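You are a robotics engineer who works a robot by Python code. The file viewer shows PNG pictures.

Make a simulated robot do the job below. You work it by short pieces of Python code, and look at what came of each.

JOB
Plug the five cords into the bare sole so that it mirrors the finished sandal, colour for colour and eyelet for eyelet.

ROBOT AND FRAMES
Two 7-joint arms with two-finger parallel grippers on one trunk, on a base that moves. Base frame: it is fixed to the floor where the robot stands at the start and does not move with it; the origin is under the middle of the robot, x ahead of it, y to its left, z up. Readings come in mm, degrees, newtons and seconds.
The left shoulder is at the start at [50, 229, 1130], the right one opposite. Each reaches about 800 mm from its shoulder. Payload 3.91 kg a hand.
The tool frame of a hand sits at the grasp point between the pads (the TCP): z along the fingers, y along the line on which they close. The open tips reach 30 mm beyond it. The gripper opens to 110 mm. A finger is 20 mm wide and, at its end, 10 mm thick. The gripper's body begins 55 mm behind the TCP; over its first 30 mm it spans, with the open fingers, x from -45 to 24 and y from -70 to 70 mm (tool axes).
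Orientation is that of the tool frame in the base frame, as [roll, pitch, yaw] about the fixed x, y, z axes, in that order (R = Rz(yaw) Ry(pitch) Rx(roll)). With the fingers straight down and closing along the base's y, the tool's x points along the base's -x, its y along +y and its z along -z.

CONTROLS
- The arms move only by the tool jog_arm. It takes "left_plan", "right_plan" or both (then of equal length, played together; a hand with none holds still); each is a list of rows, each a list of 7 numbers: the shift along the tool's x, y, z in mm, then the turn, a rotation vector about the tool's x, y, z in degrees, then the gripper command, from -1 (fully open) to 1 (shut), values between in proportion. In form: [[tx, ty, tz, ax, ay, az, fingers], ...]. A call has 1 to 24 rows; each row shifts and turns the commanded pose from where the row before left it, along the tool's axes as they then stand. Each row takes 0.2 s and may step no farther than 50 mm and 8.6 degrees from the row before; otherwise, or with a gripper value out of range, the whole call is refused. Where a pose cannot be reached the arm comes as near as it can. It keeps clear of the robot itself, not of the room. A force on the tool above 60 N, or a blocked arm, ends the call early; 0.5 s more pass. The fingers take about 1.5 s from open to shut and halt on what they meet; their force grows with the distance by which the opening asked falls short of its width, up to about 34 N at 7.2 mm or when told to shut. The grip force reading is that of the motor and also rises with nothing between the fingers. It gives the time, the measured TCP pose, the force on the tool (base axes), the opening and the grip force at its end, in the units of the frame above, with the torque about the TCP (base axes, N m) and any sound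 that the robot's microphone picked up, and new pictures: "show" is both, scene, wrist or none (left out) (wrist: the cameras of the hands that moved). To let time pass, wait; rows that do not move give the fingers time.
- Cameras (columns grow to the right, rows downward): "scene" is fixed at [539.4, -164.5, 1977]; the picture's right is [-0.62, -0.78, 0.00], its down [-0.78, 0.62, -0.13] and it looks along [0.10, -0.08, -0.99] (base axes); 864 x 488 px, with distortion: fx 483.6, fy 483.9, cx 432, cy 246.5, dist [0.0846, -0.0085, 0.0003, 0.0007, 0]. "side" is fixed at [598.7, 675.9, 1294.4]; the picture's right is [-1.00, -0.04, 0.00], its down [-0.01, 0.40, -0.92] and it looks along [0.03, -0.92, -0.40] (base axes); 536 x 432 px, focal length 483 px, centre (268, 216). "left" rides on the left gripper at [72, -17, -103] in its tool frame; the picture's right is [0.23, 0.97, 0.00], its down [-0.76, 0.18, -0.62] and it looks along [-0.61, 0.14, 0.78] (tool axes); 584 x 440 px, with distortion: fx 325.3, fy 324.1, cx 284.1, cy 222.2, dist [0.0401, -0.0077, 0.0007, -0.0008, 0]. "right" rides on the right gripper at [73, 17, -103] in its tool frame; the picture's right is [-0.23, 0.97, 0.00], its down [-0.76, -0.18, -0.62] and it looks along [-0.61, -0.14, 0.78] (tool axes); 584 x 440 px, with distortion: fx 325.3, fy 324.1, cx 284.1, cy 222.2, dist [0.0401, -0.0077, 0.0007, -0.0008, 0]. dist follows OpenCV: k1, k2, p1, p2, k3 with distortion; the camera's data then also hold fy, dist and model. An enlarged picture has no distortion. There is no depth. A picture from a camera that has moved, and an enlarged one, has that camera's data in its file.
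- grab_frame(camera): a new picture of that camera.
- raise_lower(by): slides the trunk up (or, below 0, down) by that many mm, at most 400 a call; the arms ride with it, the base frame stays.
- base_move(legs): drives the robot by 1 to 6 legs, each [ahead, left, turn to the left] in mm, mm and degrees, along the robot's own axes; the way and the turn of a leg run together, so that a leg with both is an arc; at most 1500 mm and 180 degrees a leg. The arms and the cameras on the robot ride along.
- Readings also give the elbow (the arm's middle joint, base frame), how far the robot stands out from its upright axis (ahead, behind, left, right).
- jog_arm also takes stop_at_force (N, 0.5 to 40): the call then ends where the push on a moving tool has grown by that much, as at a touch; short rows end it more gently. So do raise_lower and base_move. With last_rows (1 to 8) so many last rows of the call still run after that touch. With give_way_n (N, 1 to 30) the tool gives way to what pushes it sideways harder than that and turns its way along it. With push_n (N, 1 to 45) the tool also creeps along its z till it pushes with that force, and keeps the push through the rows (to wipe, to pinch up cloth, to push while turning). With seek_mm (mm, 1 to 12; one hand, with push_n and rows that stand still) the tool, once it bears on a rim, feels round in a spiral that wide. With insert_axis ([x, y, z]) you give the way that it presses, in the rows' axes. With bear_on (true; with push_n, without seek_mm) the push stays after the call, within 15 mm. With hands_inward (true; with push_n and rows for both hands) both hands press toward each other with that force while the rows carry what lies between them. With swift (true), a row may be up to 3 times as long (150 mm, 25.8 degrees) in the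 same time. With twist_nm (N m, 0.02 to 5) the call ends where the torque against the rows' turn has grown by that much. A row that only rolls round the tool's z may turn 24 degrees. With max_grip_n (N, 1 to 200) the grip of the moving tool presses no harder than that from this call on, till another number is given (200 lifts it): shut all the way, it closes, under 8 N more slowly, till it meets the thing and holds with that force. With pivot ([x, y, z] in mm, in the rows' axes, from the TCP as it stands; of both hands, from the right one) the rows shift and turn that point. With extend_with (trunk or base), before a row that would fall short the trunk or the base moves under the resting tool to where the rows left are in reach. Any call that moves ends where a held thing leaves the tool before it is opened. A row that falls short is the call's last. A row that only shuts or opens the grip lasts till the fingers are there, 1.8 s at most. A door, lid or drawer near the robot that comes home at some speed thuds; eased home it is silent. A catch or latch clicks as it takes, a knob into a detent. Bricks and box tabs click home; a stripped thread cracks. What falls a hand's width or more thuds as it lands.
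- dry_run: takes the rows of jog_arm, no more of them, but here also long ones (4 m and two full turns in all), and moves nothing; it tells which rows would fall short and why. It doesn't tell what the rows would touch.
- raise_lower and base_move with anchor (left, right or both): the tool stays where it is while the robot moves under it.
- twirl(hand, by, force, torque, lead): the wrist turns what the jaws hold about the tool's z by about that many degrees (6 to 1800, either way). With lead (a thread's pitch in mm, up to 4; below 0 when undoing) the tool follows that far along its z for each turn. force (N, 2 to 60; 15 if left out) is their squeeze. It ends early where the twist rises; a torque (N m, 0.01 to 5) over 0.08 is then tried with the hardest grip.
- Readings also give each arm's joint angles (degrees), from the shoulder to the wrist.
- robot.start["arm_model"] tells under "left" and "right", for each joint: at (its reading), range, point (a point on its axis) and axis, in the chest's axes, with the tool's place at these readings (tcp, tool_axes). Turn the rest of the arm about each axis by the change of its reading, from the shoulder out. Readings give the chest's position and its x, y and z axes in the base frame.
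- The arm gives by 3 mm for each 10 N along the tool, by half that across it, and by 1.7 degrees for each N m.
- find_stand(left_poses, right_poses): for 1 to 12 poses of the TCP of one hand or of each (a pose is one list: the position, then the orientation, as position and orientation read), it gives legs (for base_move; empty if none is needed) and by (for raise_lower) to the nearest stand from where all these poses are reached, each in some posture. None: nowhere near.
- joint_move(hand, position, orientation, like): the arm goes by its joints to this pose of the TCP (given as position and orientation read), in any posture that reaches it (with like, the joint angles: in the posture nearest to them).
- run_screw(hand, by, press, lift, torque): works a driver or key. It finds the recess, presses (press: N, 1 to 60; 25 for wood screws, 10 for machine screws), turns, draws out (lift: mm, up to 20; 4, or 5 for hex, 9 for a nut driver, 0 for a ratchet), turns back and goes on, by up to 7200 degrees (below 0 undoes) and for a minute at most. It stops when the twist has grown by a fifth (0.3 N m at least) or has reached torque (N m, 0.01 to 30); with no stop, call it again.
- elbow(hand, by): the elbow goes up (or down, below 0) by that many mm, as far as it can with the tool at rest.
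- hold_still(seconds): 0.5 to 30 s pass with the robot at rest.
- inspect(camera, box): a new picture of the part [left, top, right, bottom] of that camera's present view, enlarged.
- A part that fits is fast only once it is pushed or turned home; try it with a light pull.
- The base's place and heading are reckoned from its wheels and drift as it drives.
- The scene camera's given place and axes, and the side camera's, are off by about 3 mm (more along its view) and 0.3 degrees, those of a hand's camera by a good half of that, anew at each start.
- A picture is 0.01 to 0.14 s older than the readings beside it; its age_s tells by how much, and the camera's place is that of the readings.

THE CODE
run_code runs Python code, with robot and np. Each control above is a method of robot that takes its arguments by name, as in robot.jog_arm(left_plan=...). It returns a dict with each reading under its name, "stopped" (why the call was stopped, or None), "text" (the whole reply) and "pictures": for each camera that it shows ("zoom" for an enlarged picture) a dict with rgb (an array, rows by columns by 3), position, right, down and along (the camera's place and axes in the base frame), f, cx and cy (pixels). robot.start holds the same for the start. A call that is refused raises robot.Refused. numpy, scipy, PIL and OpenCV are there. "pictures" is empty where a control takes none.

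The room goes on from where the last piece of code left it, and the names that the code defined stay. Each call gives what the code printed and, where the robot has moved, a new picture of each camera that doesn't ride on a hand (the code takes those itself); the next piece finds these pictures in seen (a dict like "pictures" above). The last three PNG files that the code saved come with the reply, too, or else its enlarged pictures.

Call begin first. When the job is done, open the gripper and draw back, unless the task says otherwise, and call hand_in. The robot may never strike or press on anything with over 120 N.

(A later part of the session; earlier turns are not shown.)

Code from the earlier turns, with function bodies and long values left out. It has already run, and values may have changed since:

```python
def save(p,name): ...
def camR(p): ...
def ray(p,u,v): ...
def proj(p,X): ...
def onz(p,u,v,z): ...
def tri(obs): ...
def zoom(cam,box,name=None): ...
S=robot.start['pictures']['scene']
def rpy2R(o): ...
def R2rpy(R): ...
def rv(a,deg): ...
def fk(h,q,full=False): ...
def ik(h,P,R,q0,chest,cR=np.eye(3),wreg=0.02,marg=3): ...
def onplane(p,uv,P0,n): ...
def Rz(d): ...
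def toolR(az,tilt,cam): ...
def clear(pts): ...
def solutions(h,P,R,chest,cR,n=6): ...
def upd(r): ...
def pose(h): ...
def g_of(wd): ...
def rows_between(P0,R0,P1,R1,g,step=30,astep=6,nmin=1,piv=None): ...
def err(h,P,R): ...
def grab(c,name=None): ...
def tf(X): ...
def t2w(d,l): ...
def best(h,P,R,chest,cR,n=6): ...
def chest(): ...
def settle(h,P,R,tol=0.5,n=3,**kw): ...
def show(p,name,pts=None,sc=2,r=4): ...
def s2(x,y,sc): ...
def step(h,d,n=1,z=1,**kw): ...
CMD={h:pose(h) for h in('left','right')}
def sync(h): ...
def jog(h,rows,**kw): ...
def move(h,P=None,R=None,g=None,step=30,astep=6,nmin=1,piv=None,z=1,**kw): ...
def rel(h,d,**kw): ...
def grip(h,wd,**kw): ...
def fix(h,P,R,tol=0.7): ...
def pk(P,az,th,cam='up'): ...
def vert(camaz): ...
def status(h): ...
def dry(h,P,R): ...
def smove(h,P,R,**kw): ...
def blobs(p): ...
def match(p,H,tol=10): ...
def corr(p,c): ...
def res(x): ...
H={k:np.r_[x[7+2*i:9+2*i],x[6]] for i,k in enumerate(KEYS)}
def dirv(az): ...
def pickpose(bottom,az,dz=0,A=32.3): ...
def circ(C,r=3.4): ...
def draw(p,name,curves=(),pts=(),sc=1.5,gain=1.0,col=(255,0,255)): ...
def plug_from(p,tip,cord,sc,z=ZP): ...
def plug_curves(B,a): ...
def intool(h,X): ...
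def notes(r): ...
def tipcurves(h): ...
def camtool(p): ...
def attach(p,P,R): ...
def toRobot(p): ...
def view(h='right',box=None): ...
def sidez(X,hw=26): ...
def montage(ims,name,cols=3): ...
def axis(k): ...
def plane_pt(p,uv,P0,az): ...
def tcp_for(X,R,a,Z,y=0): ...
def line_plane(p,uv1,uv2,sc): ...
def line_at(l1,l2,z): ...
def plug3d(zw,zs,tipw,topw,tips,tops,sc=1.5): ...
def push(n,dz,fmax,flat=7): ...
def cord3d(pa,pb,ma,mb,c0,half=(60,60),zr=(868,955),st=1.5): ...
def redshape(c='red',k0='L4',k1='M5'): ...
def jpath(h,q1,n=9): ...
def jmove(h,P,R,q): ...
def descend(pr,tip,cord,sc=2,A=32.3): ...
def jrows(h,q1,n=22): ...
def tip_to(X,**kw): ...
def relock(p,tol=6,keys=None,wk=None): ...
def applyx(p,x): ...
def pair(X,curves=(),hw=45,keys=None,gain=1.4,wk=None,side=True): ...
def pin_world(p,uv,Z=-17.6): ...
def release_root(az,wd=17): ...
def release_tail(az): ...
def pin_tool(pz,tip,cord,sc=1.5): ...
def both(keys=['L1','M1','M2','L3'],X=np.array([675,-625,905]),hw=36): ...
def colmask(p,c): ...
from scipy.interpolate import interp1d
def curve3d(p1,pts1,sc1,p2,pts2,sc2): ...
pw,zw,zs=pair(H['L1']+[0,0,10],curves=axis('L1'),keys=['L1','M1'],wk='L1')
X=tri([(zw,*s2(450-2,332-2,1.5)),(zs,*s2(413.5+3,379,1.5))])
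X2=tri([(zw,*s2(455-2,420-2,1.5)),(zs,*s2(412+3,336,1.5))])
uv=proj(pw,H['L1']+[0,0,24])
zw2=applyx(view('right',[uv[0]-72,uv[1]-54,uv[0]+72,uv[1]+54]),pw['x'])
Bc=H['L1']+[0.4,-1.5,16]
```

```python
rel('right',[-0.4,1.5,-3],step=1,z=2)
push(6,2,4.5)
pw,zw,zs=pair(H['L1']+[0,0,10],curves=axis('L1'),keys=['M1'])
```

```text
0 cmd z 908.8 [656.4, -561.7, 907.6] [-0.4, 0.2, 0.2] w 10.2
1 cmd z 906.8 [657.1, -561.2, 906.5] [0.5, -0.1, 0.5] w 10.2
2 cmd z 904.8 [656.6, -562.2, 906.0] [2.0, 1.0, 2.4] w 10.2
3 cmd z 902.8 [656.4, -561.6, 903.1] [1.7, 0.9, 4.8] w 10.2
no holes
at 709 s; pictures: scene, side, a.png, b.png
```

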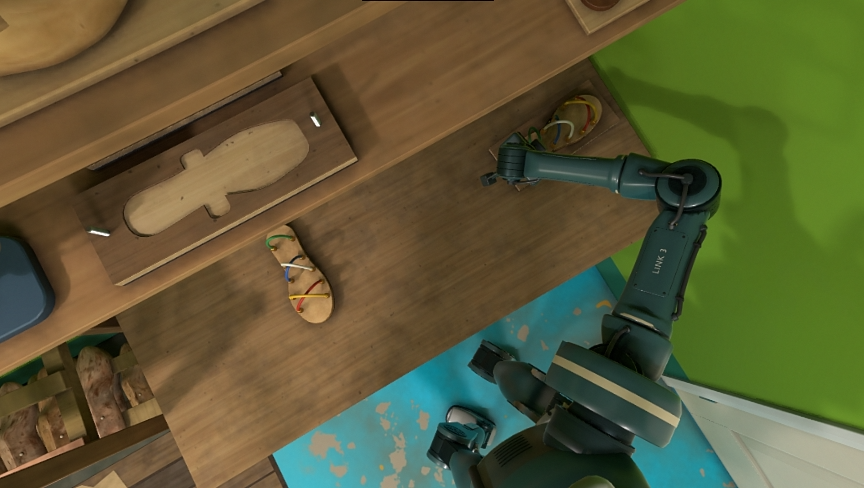

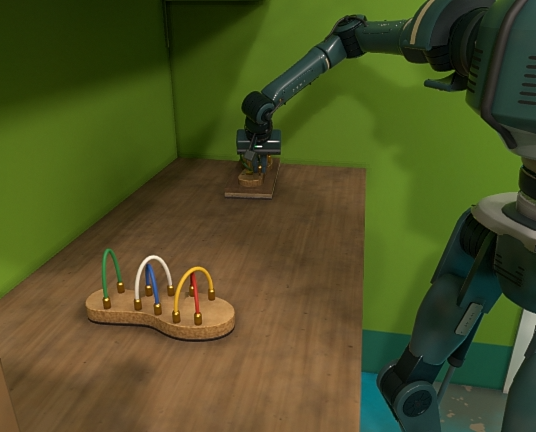

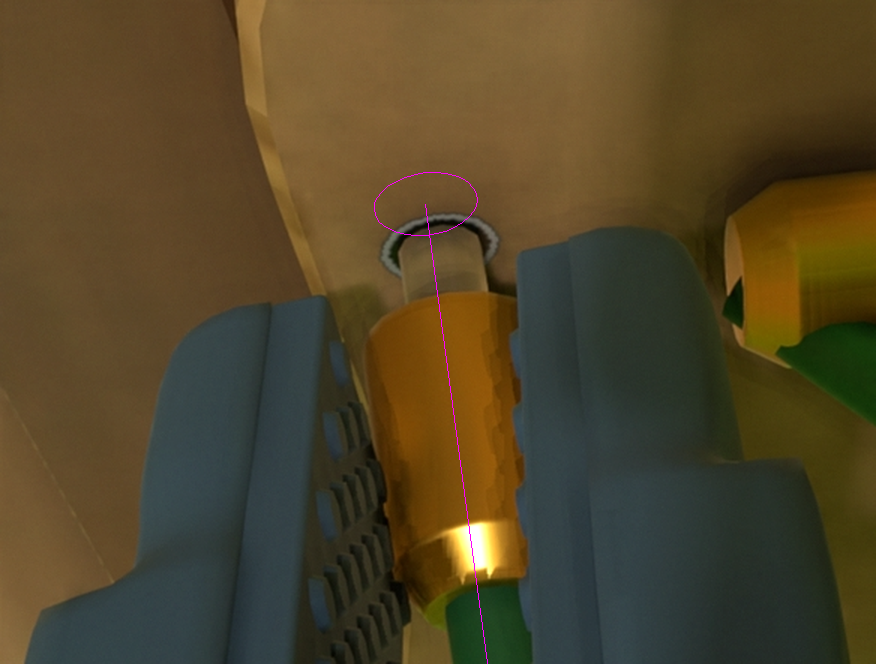

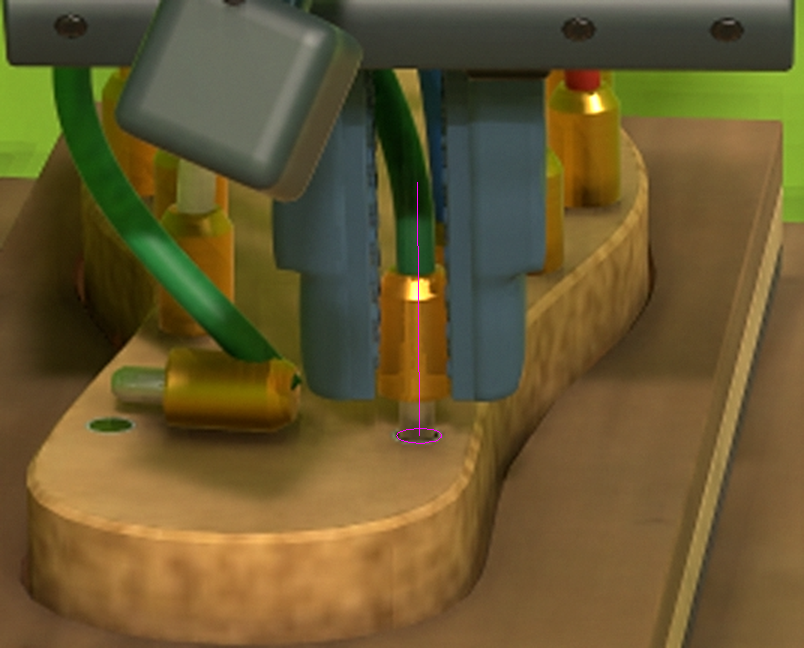

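```python
rel('right',[0.5,0.2,0],step=1,z=0)
s=push(8,1.5,18); print(s)
if s: push(2,1.5,14)
pw,zw,zs=pair(H['L1']+[0,0,10],curves=axis('L1'),keys=['M1'])
```

```text
0 cmd z 901.3 [657.9, -561.6, 902.9] [0.4, 1.0, 5.9] w 10.2
1 cmd z 899.8 [656.2, -561.2, 903.0] [0.3, 0.7, 7.5] w 10.2
2 cmd z 898.3 [656.2, -560.7, 901.7] [-1.0, 0.7, 10.5] w 10.2
3 cmd z 896.8 [656.2, -560.7, 901.2] [-1.0, 1.2, 12.6] w 10.2
4 cmd z 895.3 [656.7, -561.2, 898.7] [-0.6, 1.6, 10.0] w 10.2
5 cmd z 893.8 [656.7, -561.2, 898.3] [-1.3, 1.6, 9.8] w 10.2
  >> heard: snap
6 cmd z 892.3 [656.8, -561.7, 896.1] [-1.1, 1.1, 9.8] w 10.2
True
0 cmd z 890.8 [656.8, -561.6, 896.0] [-1.0, 0.3, 12.9] w 10.2
1 cmd z 889.3 [656.9, -561.3, 895.8] [-2.0, 0.2, 17.0] w 10.2
no holes
at 719 s; pictures: scene, side, a.png, b.png
```

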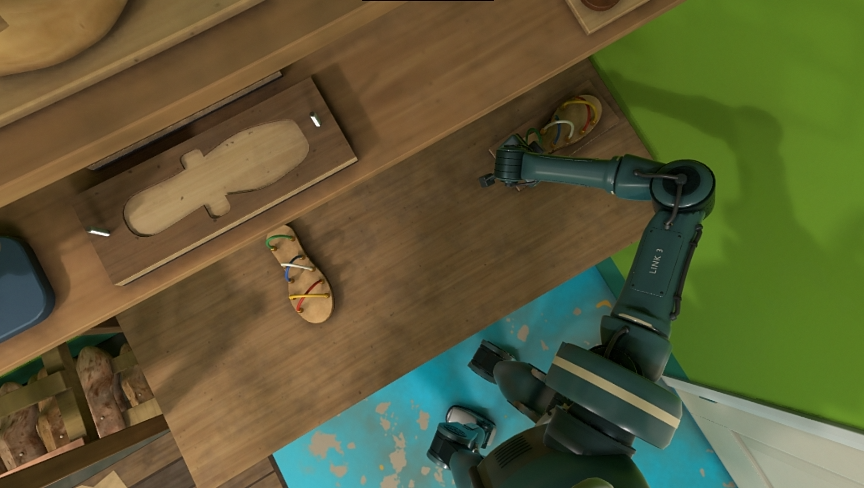

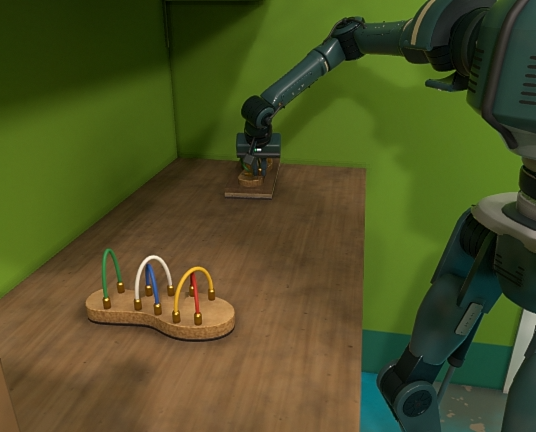

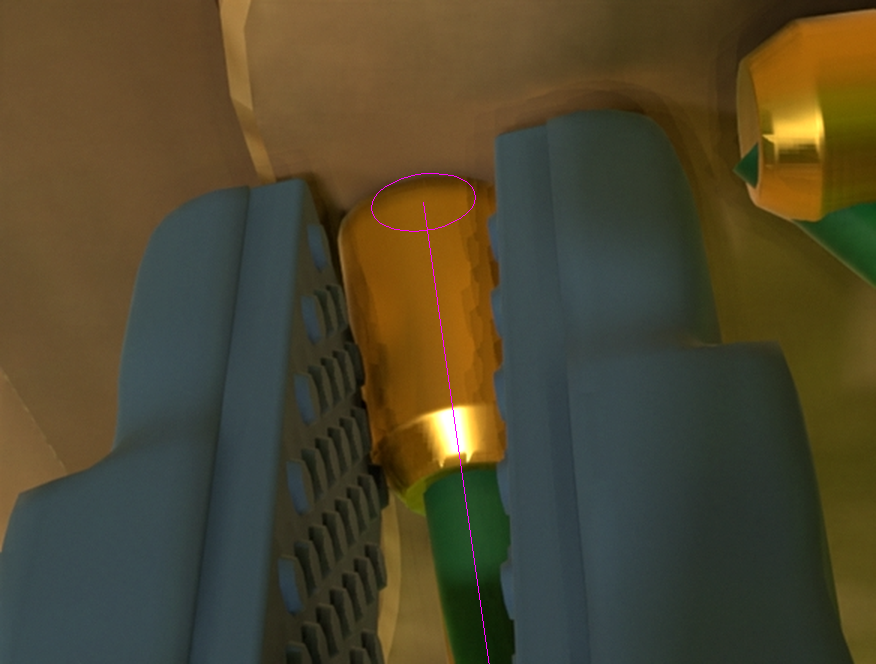

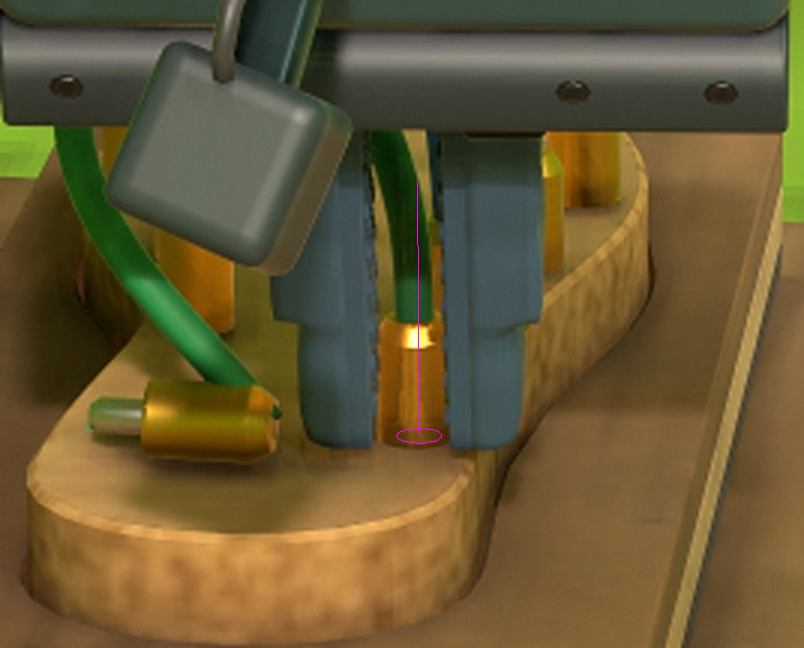

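```python
release_root(90,wd=14.5)
pr=relock(view(),keys=['M1']); show(pr,'a.png',sc=2)
sd=sidez(np.array([682,-580,900]),30); show(sd,'b.png',sc=1.5)
```

```text
pull [657.6, -561.7, 898.0] [-0.2, 0.4, -2.9]
right P [ 656.5 -520.9  950.6] o [179.8, 30.0, 90.3] F [0.0, -0.4, -0.5] w 14.2 gf 0.1 
    q [54.8, 90.0, -75.7, 105.7, -118.7, 90.0, -46.3] elb(t) [  51.  204. 1221.] t 726.3
  relock ['M1'] [-1.13  1.2  -1.79  0.15  0.07 -0.05] res 0.5
at 726 s; pictures: scene, side, a.png, b.png
```

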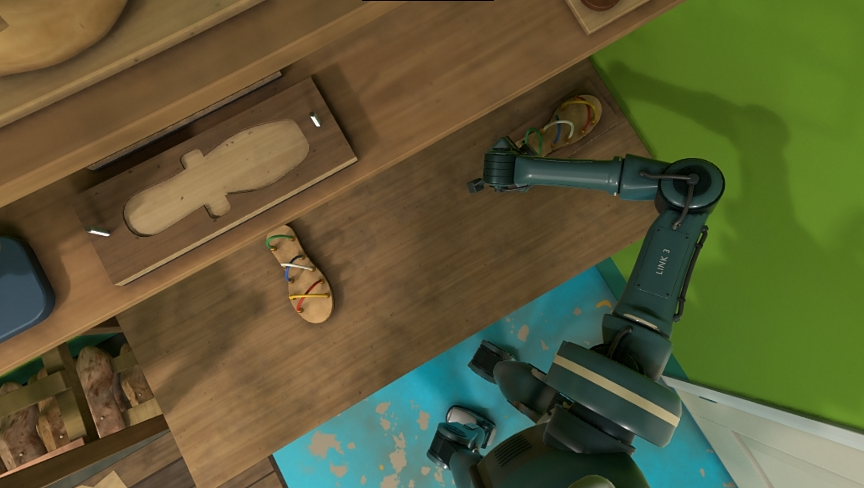

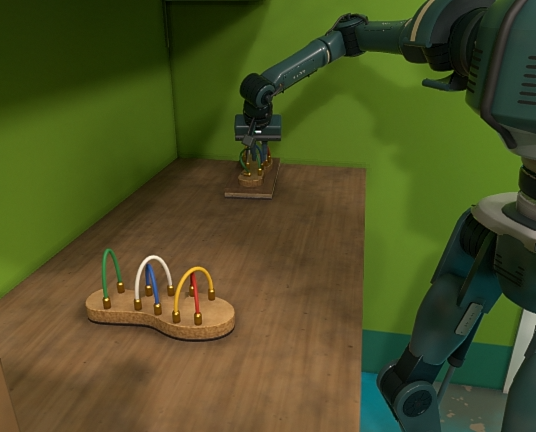

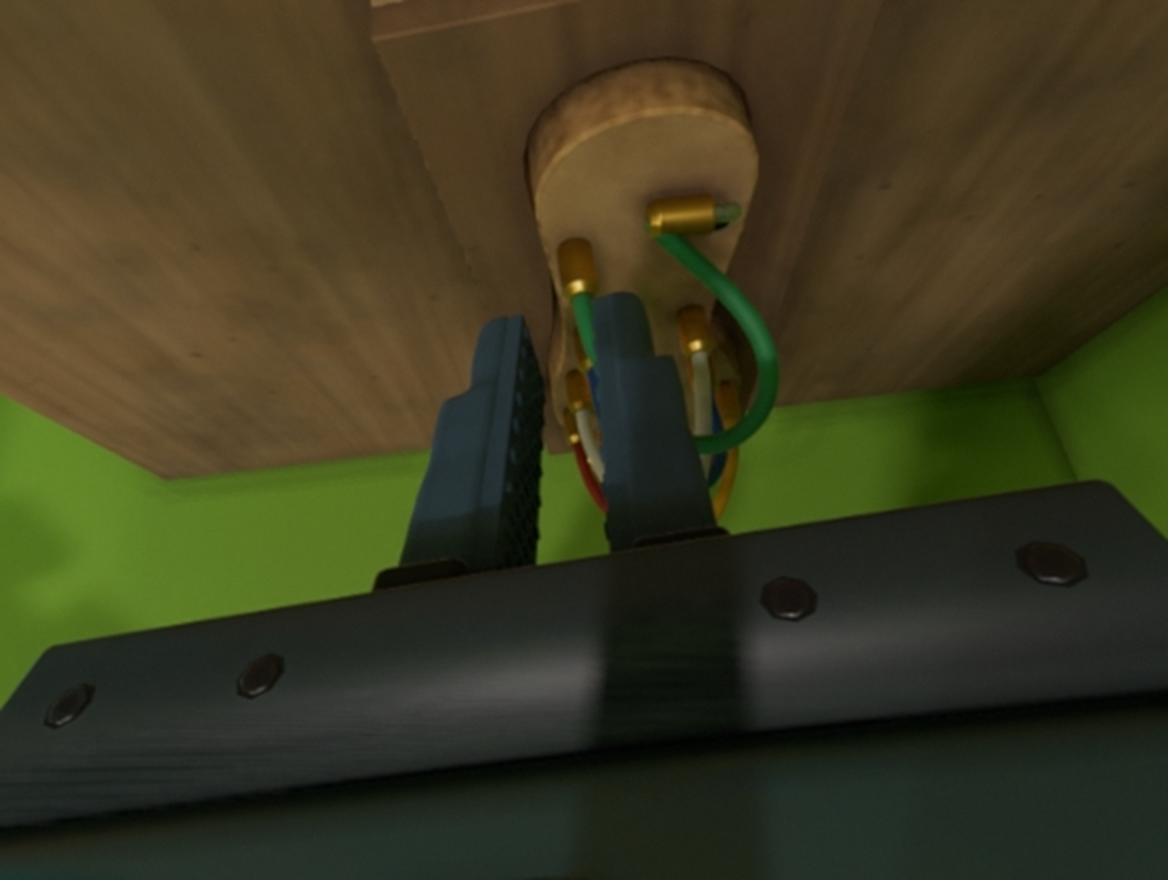

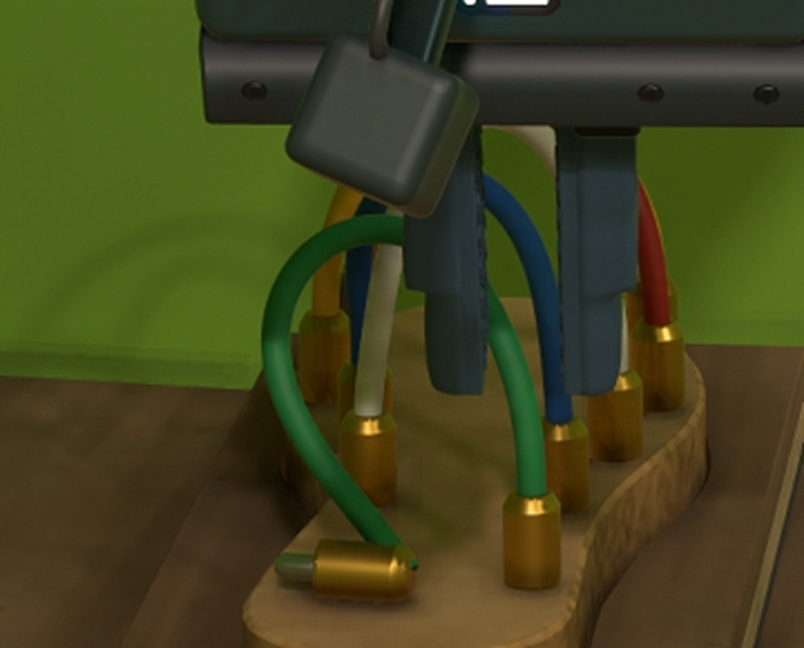

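```python
Cg=curve3d(pr,[(663,239),(676,250),(690,262),(720,287),(748,318),(765,355),(765,395),(745,428),(712,443)],2,sd,[(415,570),(400,555),(370,525),(335,485),(300,435),(278,380),(276,325),(295,270),(335,237),(385,228),(420,235)],1.5)
print(plug_from(pr,(739,212),(648,219),2,z=870), onz(pr,*s2(650,219,2),870))
print(tri([(pr,*s2(739,212,2)),(sd,*s2(276,567,1.5))]))
```

```text
(array([ 685.32, -572.54,  872.56]), [0.01, 0.01])
(array([ 676.38, -438.52,  977.75]), [0.03, 0.03])
(array([ 677.26, -440.84,  977.12]), [0.02, 0.02])
(array([ 679.64, -447.08,  975.3 ]), [0.02, 0.02])
(array([ 683.06, -458.17,  971.85]), [0.08, 0.08])
(array([ 687.44, -478.24,  965.61]), [0.03, 0.03])
(array([ 711.95, -622.21,  908.44]), [0.01, 0.01])
(array([ 728.71, -813.59,  846.11]), [0.0, 0.0])
(array([ 687.76, -584.14,  936.6 ]), [0.01, 0.01])
(array([ 698.72, -569.12,  870.  ]), np.float64(-12.938212162645542)) [ 682.31 -565.41  870.  ]
(array([ 709.43, -573.21,  868.67]), [0.4, 0.4])
at 726 s; pictures: none, as the robot has not moved
```

```python
smove('right',[670,-510,1000],toolR(80,25,'down'),step=12,z=0)
smove('right',[715,-560,985],toolR(35,20,'down'),step=15,z=2,g=g_of(30)); status('right')
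pr2=relock(view(),keys=['M1']); show(pr2,'a.png',sc=2)
sd=sidez(np.array([682,-580,900]),30); show(sd,'b.png',sc=1.5)
```

```text
right P [ 714.9 -560.8  983.7] o [179.8, 20.0, 35.0] F [-0.2, 0.2, 0.3] w 29.9 gf 0.1 
    q [60.6, 79.0, -66.5, 68.1, -101.3, 101.0, -24.2] elb(t) [  89.  243. 1202.] t 729.9
  relock ['M1'] [ 1.24 -1.06 -0.32 -0.06 -0.08  0.06] res 0.4
at 730 s; pictures: scene, side, a.png, b.png
```

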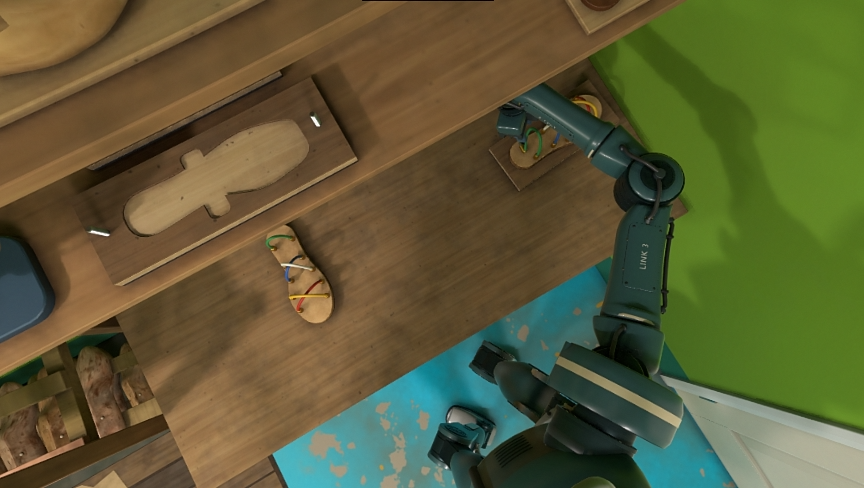

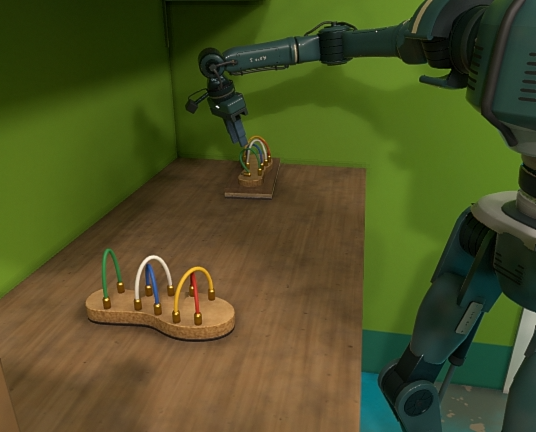

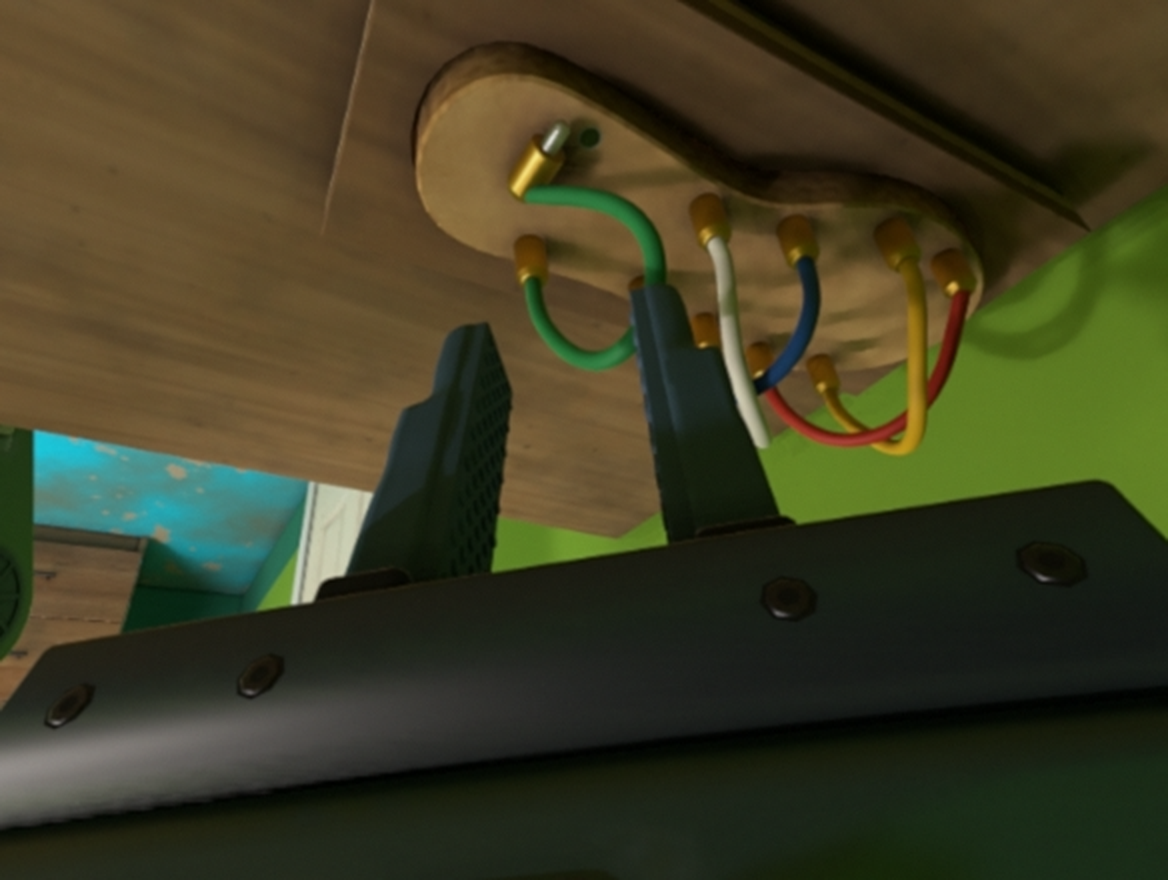

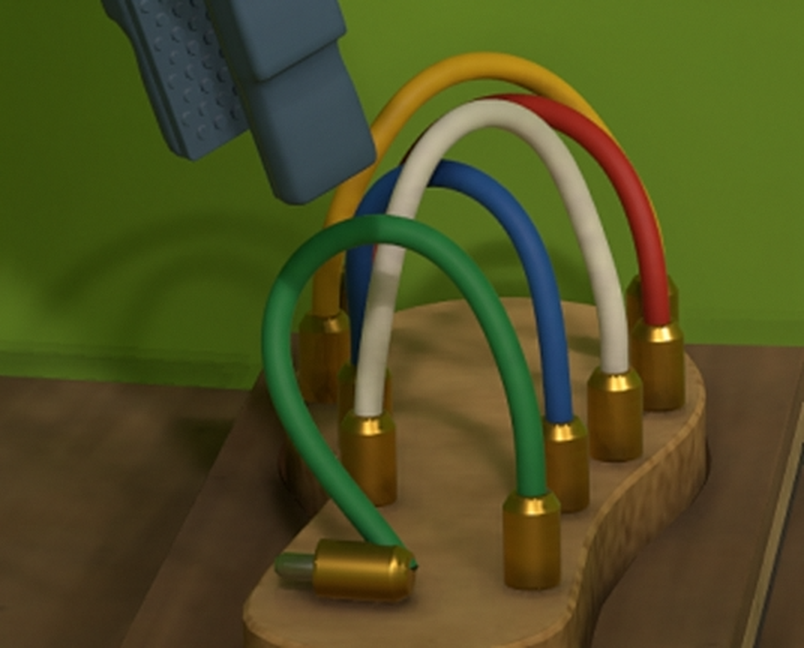

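```python
Cg=curve3d(pr2,[(527,196),(545,195),(565,195),(590,198),(615,207),(638,223),(652,250),(656,280)],2,sd,[(415,570),(400,555),(370,525),(335,485),(300,435),(278,380),(276,325),(295,270),(335,237),(385,228),(420,235)],1.5)
Cg2=curve3d(pr2,[(534,285),(537,312),(552,340),(575,357),(600,361),(625,350)],2,sd,[(531,500),(530,450),(520,390),(495,320),(460,265),(420,235),(385,228),(335,237)],1.5)
print(plug_from(pr2,(563,124),(520,192),2,z=870), onz(pr2,*s2(520,192,2),870))
```

```text
(array([ 701.85, -563.59,  896.72]), [0.0, 0.0])
(array([ 691.71, -574.17,  878.77]), [0.0, 0.0])
(array([ 693.51, -580.29,  878.34]), [0.0, 0.0])
(array([ 686.91, -593.38,  865.82]), [0.0, 0.0])
(array([ 708.53, -587.75,  899.36]), [0.03, 0.03])
(array([ 710.63, -592.98,  906.53]), [0.08, 0.08])
(array([ 709.92, -596.33,  915.55]), [0.09, 0.09])
(array([ 706.69, -598.  ,  923.62]), [0.04, 0.04])
(array([ 658.21, -582.53,  882.47]), [0.04, 0.04])
(array([ 659.  , -582.52,  896.29]), [0.04, 0.04])
(array([ 691.43, -572.06,  939.33]), [0.05, 0.05])
(array([ 684.58, -581.88,  937.2 ]), [0.0, 0.0])
(array([ 680.18, -592.29,  932.61]), [0.0, 0.0])
(array([ 668.79, -609.02,  914.77]), [0.01, 0.01])
(array([ 700.37, -571.67,  870.  ]), np.float64(-9.633429662556996)) [ 684.13 -568.91  870.  ]
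at 730 s; pictures: none, as the robot has not moved
```

```python
Rins=toolR(88,30,'down')
Pp=np.array([677.7+25,-561.5,899.0])
smove('right',[700,-520,990],Rins,step=15,z=0,g=g_of(50)); status('right')
smove('right',Pp-45*Rins[:,2],Rins,step=10,z=1)
smove('right',Pp-12*Rins[:,2],Rins,step=4,z=2,stop_at_force=2); status('right')
pr=view(); show(pr,'a.png',sc=2)
sd=sidez(np.array([690,-580,895]),30); show(sd,'b.png',sc=1.5)
```

```text
right P [ 700.4 -519.9  990.8] o [179.6, 30.0, 88.2] F [-0.2, -0.2, 0.1] w 50.0 gf 0.0 
    q [58.2, 84.7, -69.7, 96.8, -118.3, 97.1, -52.5] elb(t) [  70.  223. 1214.] t 732.1
right P [ 703.4 -556.   907.9] o [179.6, 29.9, 88.1] F [0.4, -0.5, -0.3] w 50.0 gf 0.1 
    q [50.0, 82.1, -74.2, 87.0, -120.3, 82.5, -52.7] elb(t) [  76.  232. 1198.] t 735.9
at 736 s; pictures: scene, side, a.png, b.png
```

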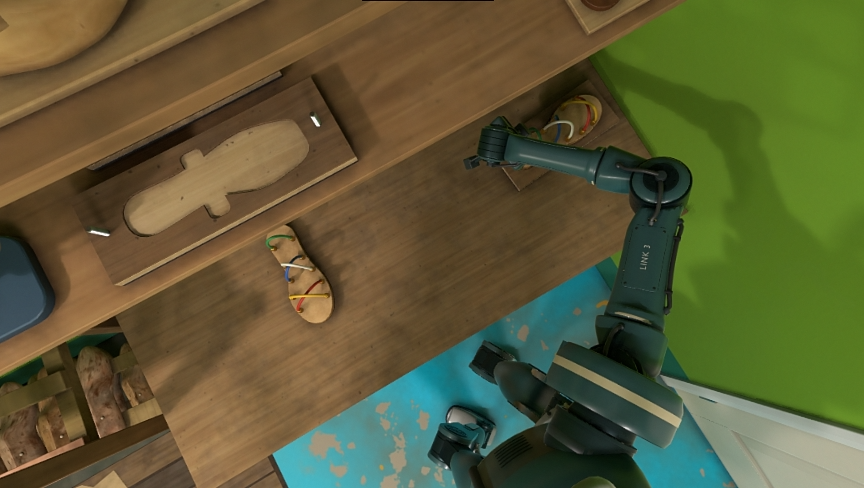

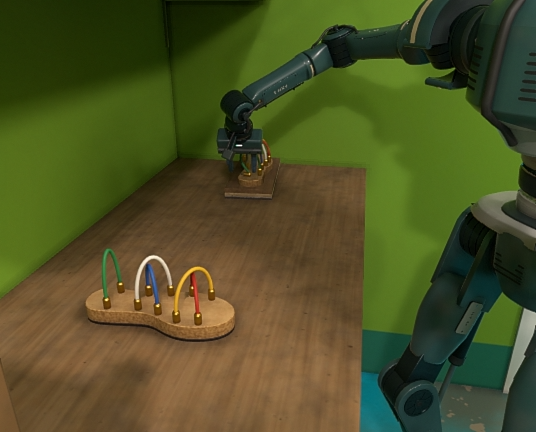

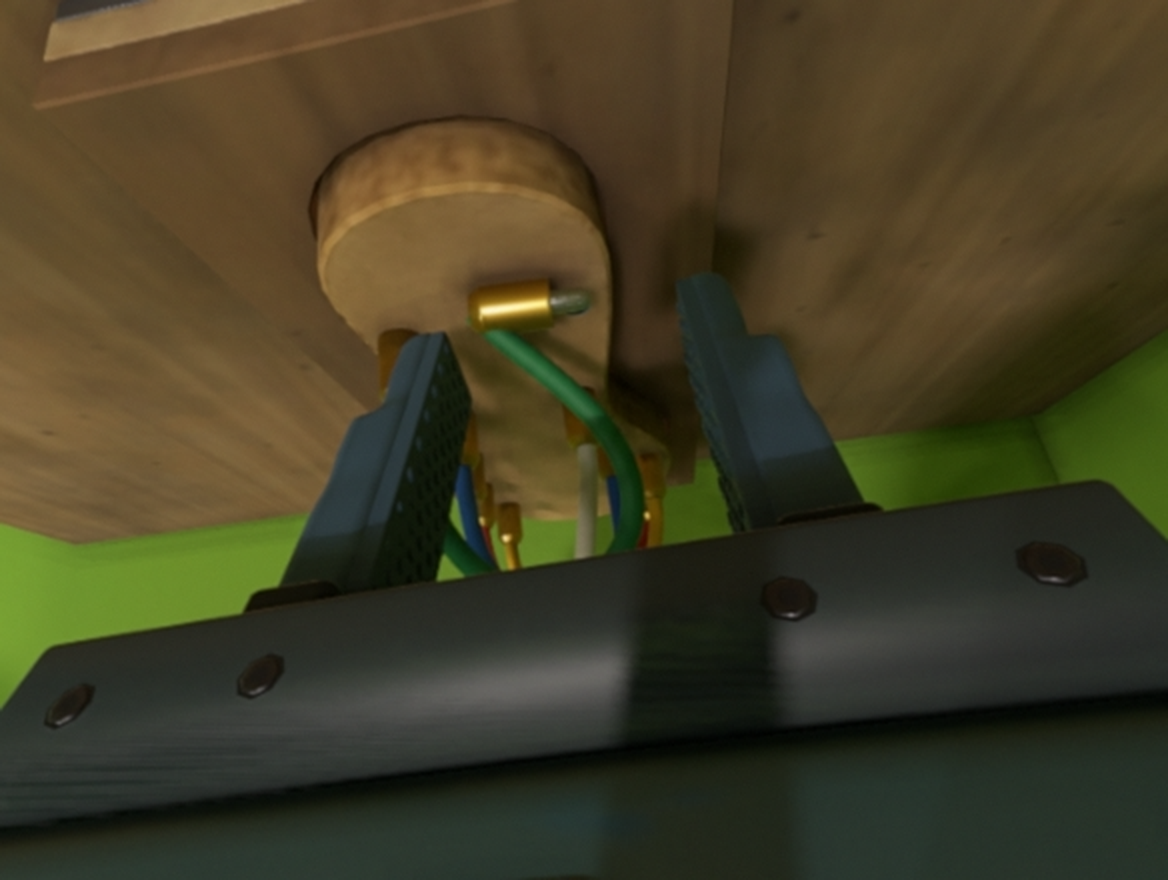

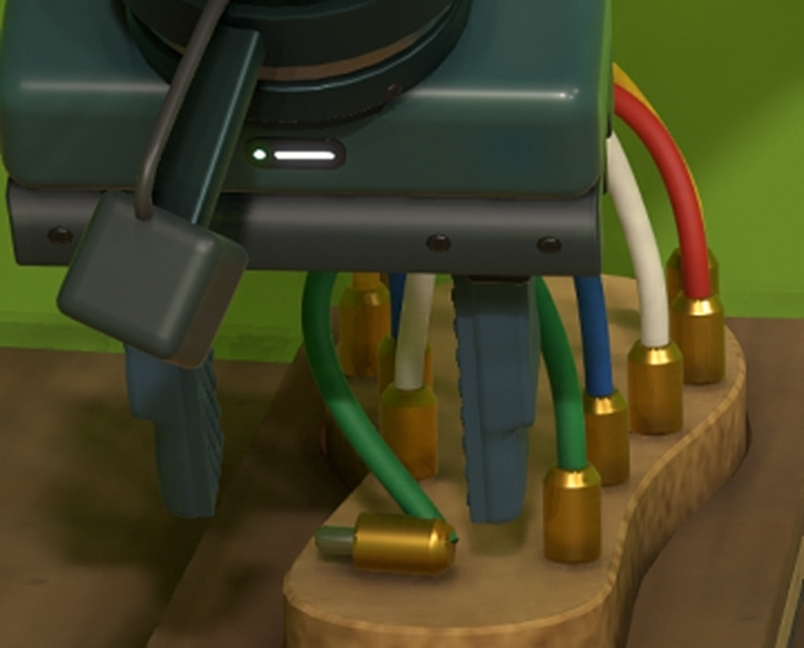

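```python
move('right',Pp+[-0.7,0,0.8],Rins,step=2,z=1,stop_at_force=2); status('right')
rel('right',[6,0,0],step=1.5,z=0)
rel('right',[14,-6,0],step=1.5,z=2,stop_at_force=3); status('right')
pr=view(); show(pr,'a.png',sc=2)
sd=sidez(np.array([700,-580,895]),30); show(sd,'b.png',sc=1.5)
```

```text
right P [ 702.6 -562.9  898.1] o [179.6, 29.9, 88.0] F [-0.3, 0.1, -0.1] w 50.0 gf 0.1 
    q [49.1, 81.6, -74.7, 85.3, -120.4, 80.6, -53.1] elb(t) [  77.  233. 1193.] t 737.7
right P [ 721.9 -568.7  899.1] o [179.6, 29.9, 88.0] F [-0.2, -0.2, 0.2] w 50.0 gf 0.2 
    q [50.2, 78.9, -73.8, 79.6, -120.6, 80.7, -56.8] elb(t) [  86.  239. 1190.] t 741.6
at 742 s; pictures: scene, side, a.png, b.png
```

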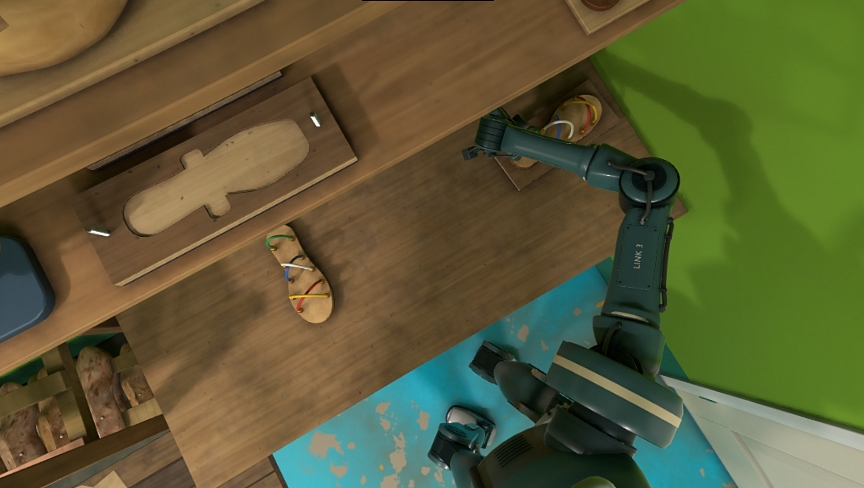

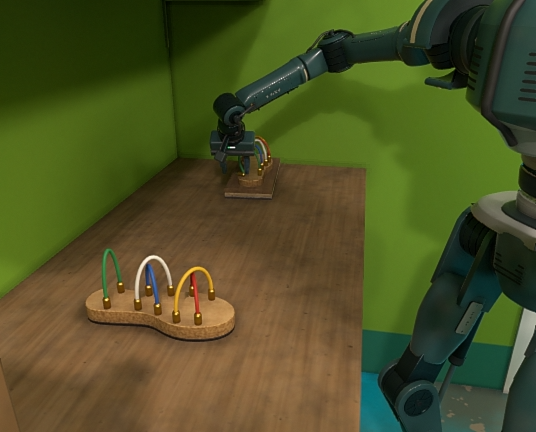

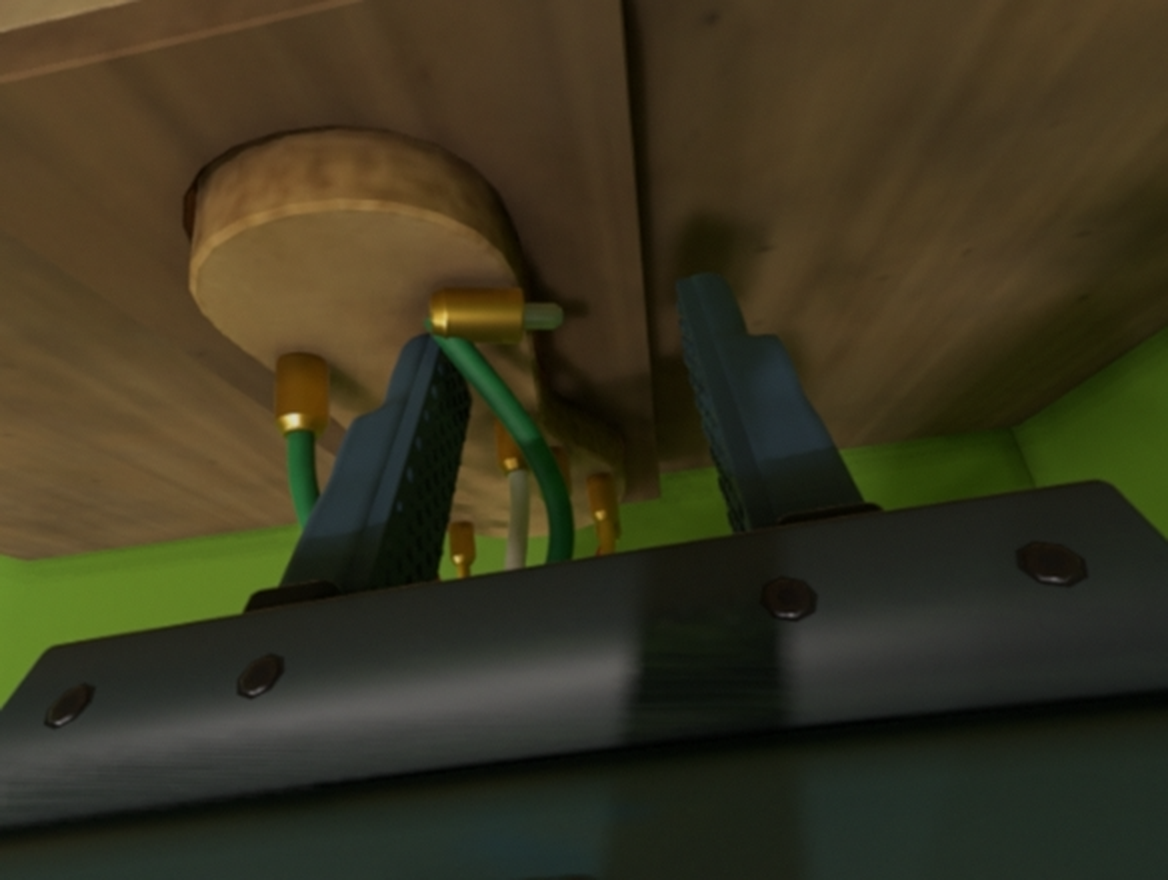

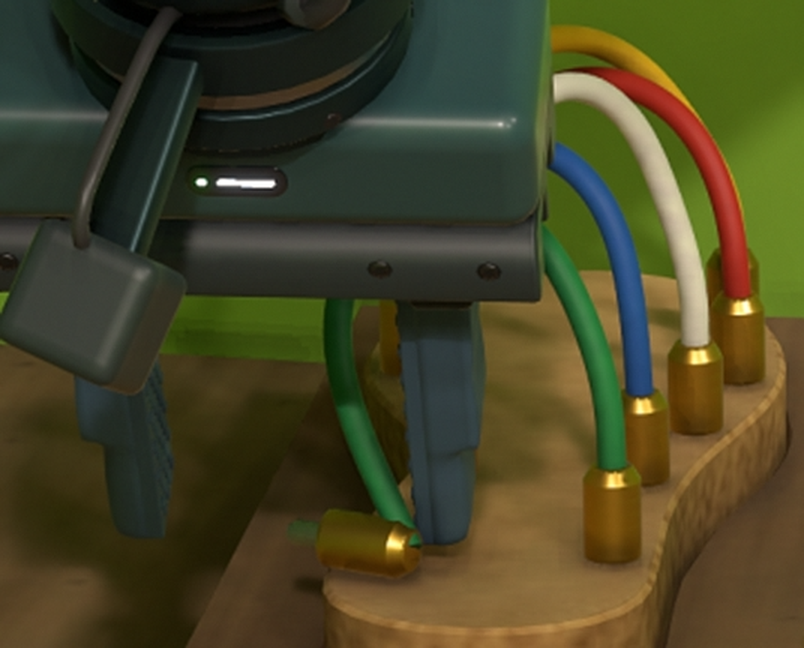

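```python
def curve3d(p1,pts1,sc1,p2,pts2,sc2,yr=(-625,-555)):
    pts2=np.array(pts2,float); t=np.linspace(0,len(pts2)-1,300); q=interp1d(np.arange(len(pts2)),pts2,axis=0,kind='quadratic')(t); out=[]
    for u in pts1:
        r=[tri([(p1,*s2(*u,sc1)),(p2,*s2(*v,sc2))]) for v in q]; r=[a for a in r if yr[0]<a[0][1]<yr[1]]
        if not r: continue
        i=int(np.argmin([a[1][0] for a in r])); out.append(r[i][0]); print(r[i])
    return np.array(out)
Cg=curve3d(pr,[(445,340),(460,355),(490,388),(520,425),(547,468),(559,515),(558,555)],2,sd,[(415,552),(392,515),(368,475),(350,425),(340,370),(339,310)],1.5)
print(plug_from(pr,(562,316),(432,313),2,z=870), onz(pr,*s2(432,313,2),870))
uv=proj(toRobot(S),np.array([690,-580,890])); pt=view('scene',[uv[0]-45,uv[1]-30,uv[0]+45,uv[1]+30]); show(pt,'c.png',sc=1.2)
```

```text
(array([ 704.08, -555.13,  885.67]), [0.17, 0.17])
(array([ 706.12, -556.78,  888.72]), [0.01, 0.01])
(array([ 708.94, -564.61,  892.58]), [0.03, 0.03])
(array([ 711.56, -574.44,  897.18]), [0.03, 0.03])
(array([ 713.52, -586.24,  903.07]), [0.05, 0.05])
(array([ 713.75, -591.54,  912.08]), [0.44, 0.44])
(array([ 713.71, -580.81,  919.33]), [4.4, 4.4])
(array([ 713.18, -575.69,  870.  ]), np.float64(-25.568248168506706)) [ 696.48 -567.7   870.  ]
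at 742 s; pictures: c.png
```

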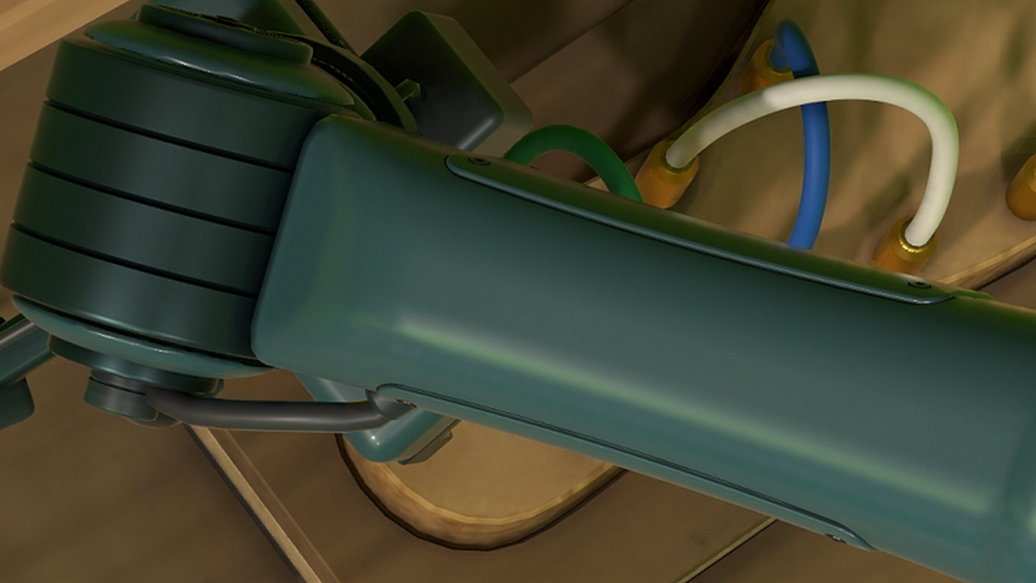

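```python
rel('right',[-6,0,0],step=2,z=1)
move('right',CMD['right'][0]-70*Rins[:,2],step=7,z=0)
rel('right',[0,0,25],step=10,z=0)
smove('right',[712,-568,985],toolR(15,12,'down'),step=15,z=3,g=g_of(60)); status('right')
pr2=relock(view(),keys=['M1']); 
uv=proj(pr2,np.array([700,-582,895])); zw=applyx(view('right',[uv[0]-100,max(0,uv[1]-75),uv[0]+100,max(0,uv[1]-75)+150]),pr2.get('x',np.zeros(6))); show(zw,'a.png',sc=2)
sd=sidez(np.array([690,-580,900]),30); show(sd,'b.png',sc=1.5)
```

```text
right P [ 711.8 -568.3  983.4] o [179.9, 12.2, 15.0] F [0.2, -0.3, 0.2] w 60.1 gf 0.0 
    q [53.9, 83.3, -60.6, 68.4, -93.0, 94.4, -8.0] elb(t) [  76.  228. 1207.] t 749.5
no holes
at 750 s; pictures: scene, side, a.png, b.png
```

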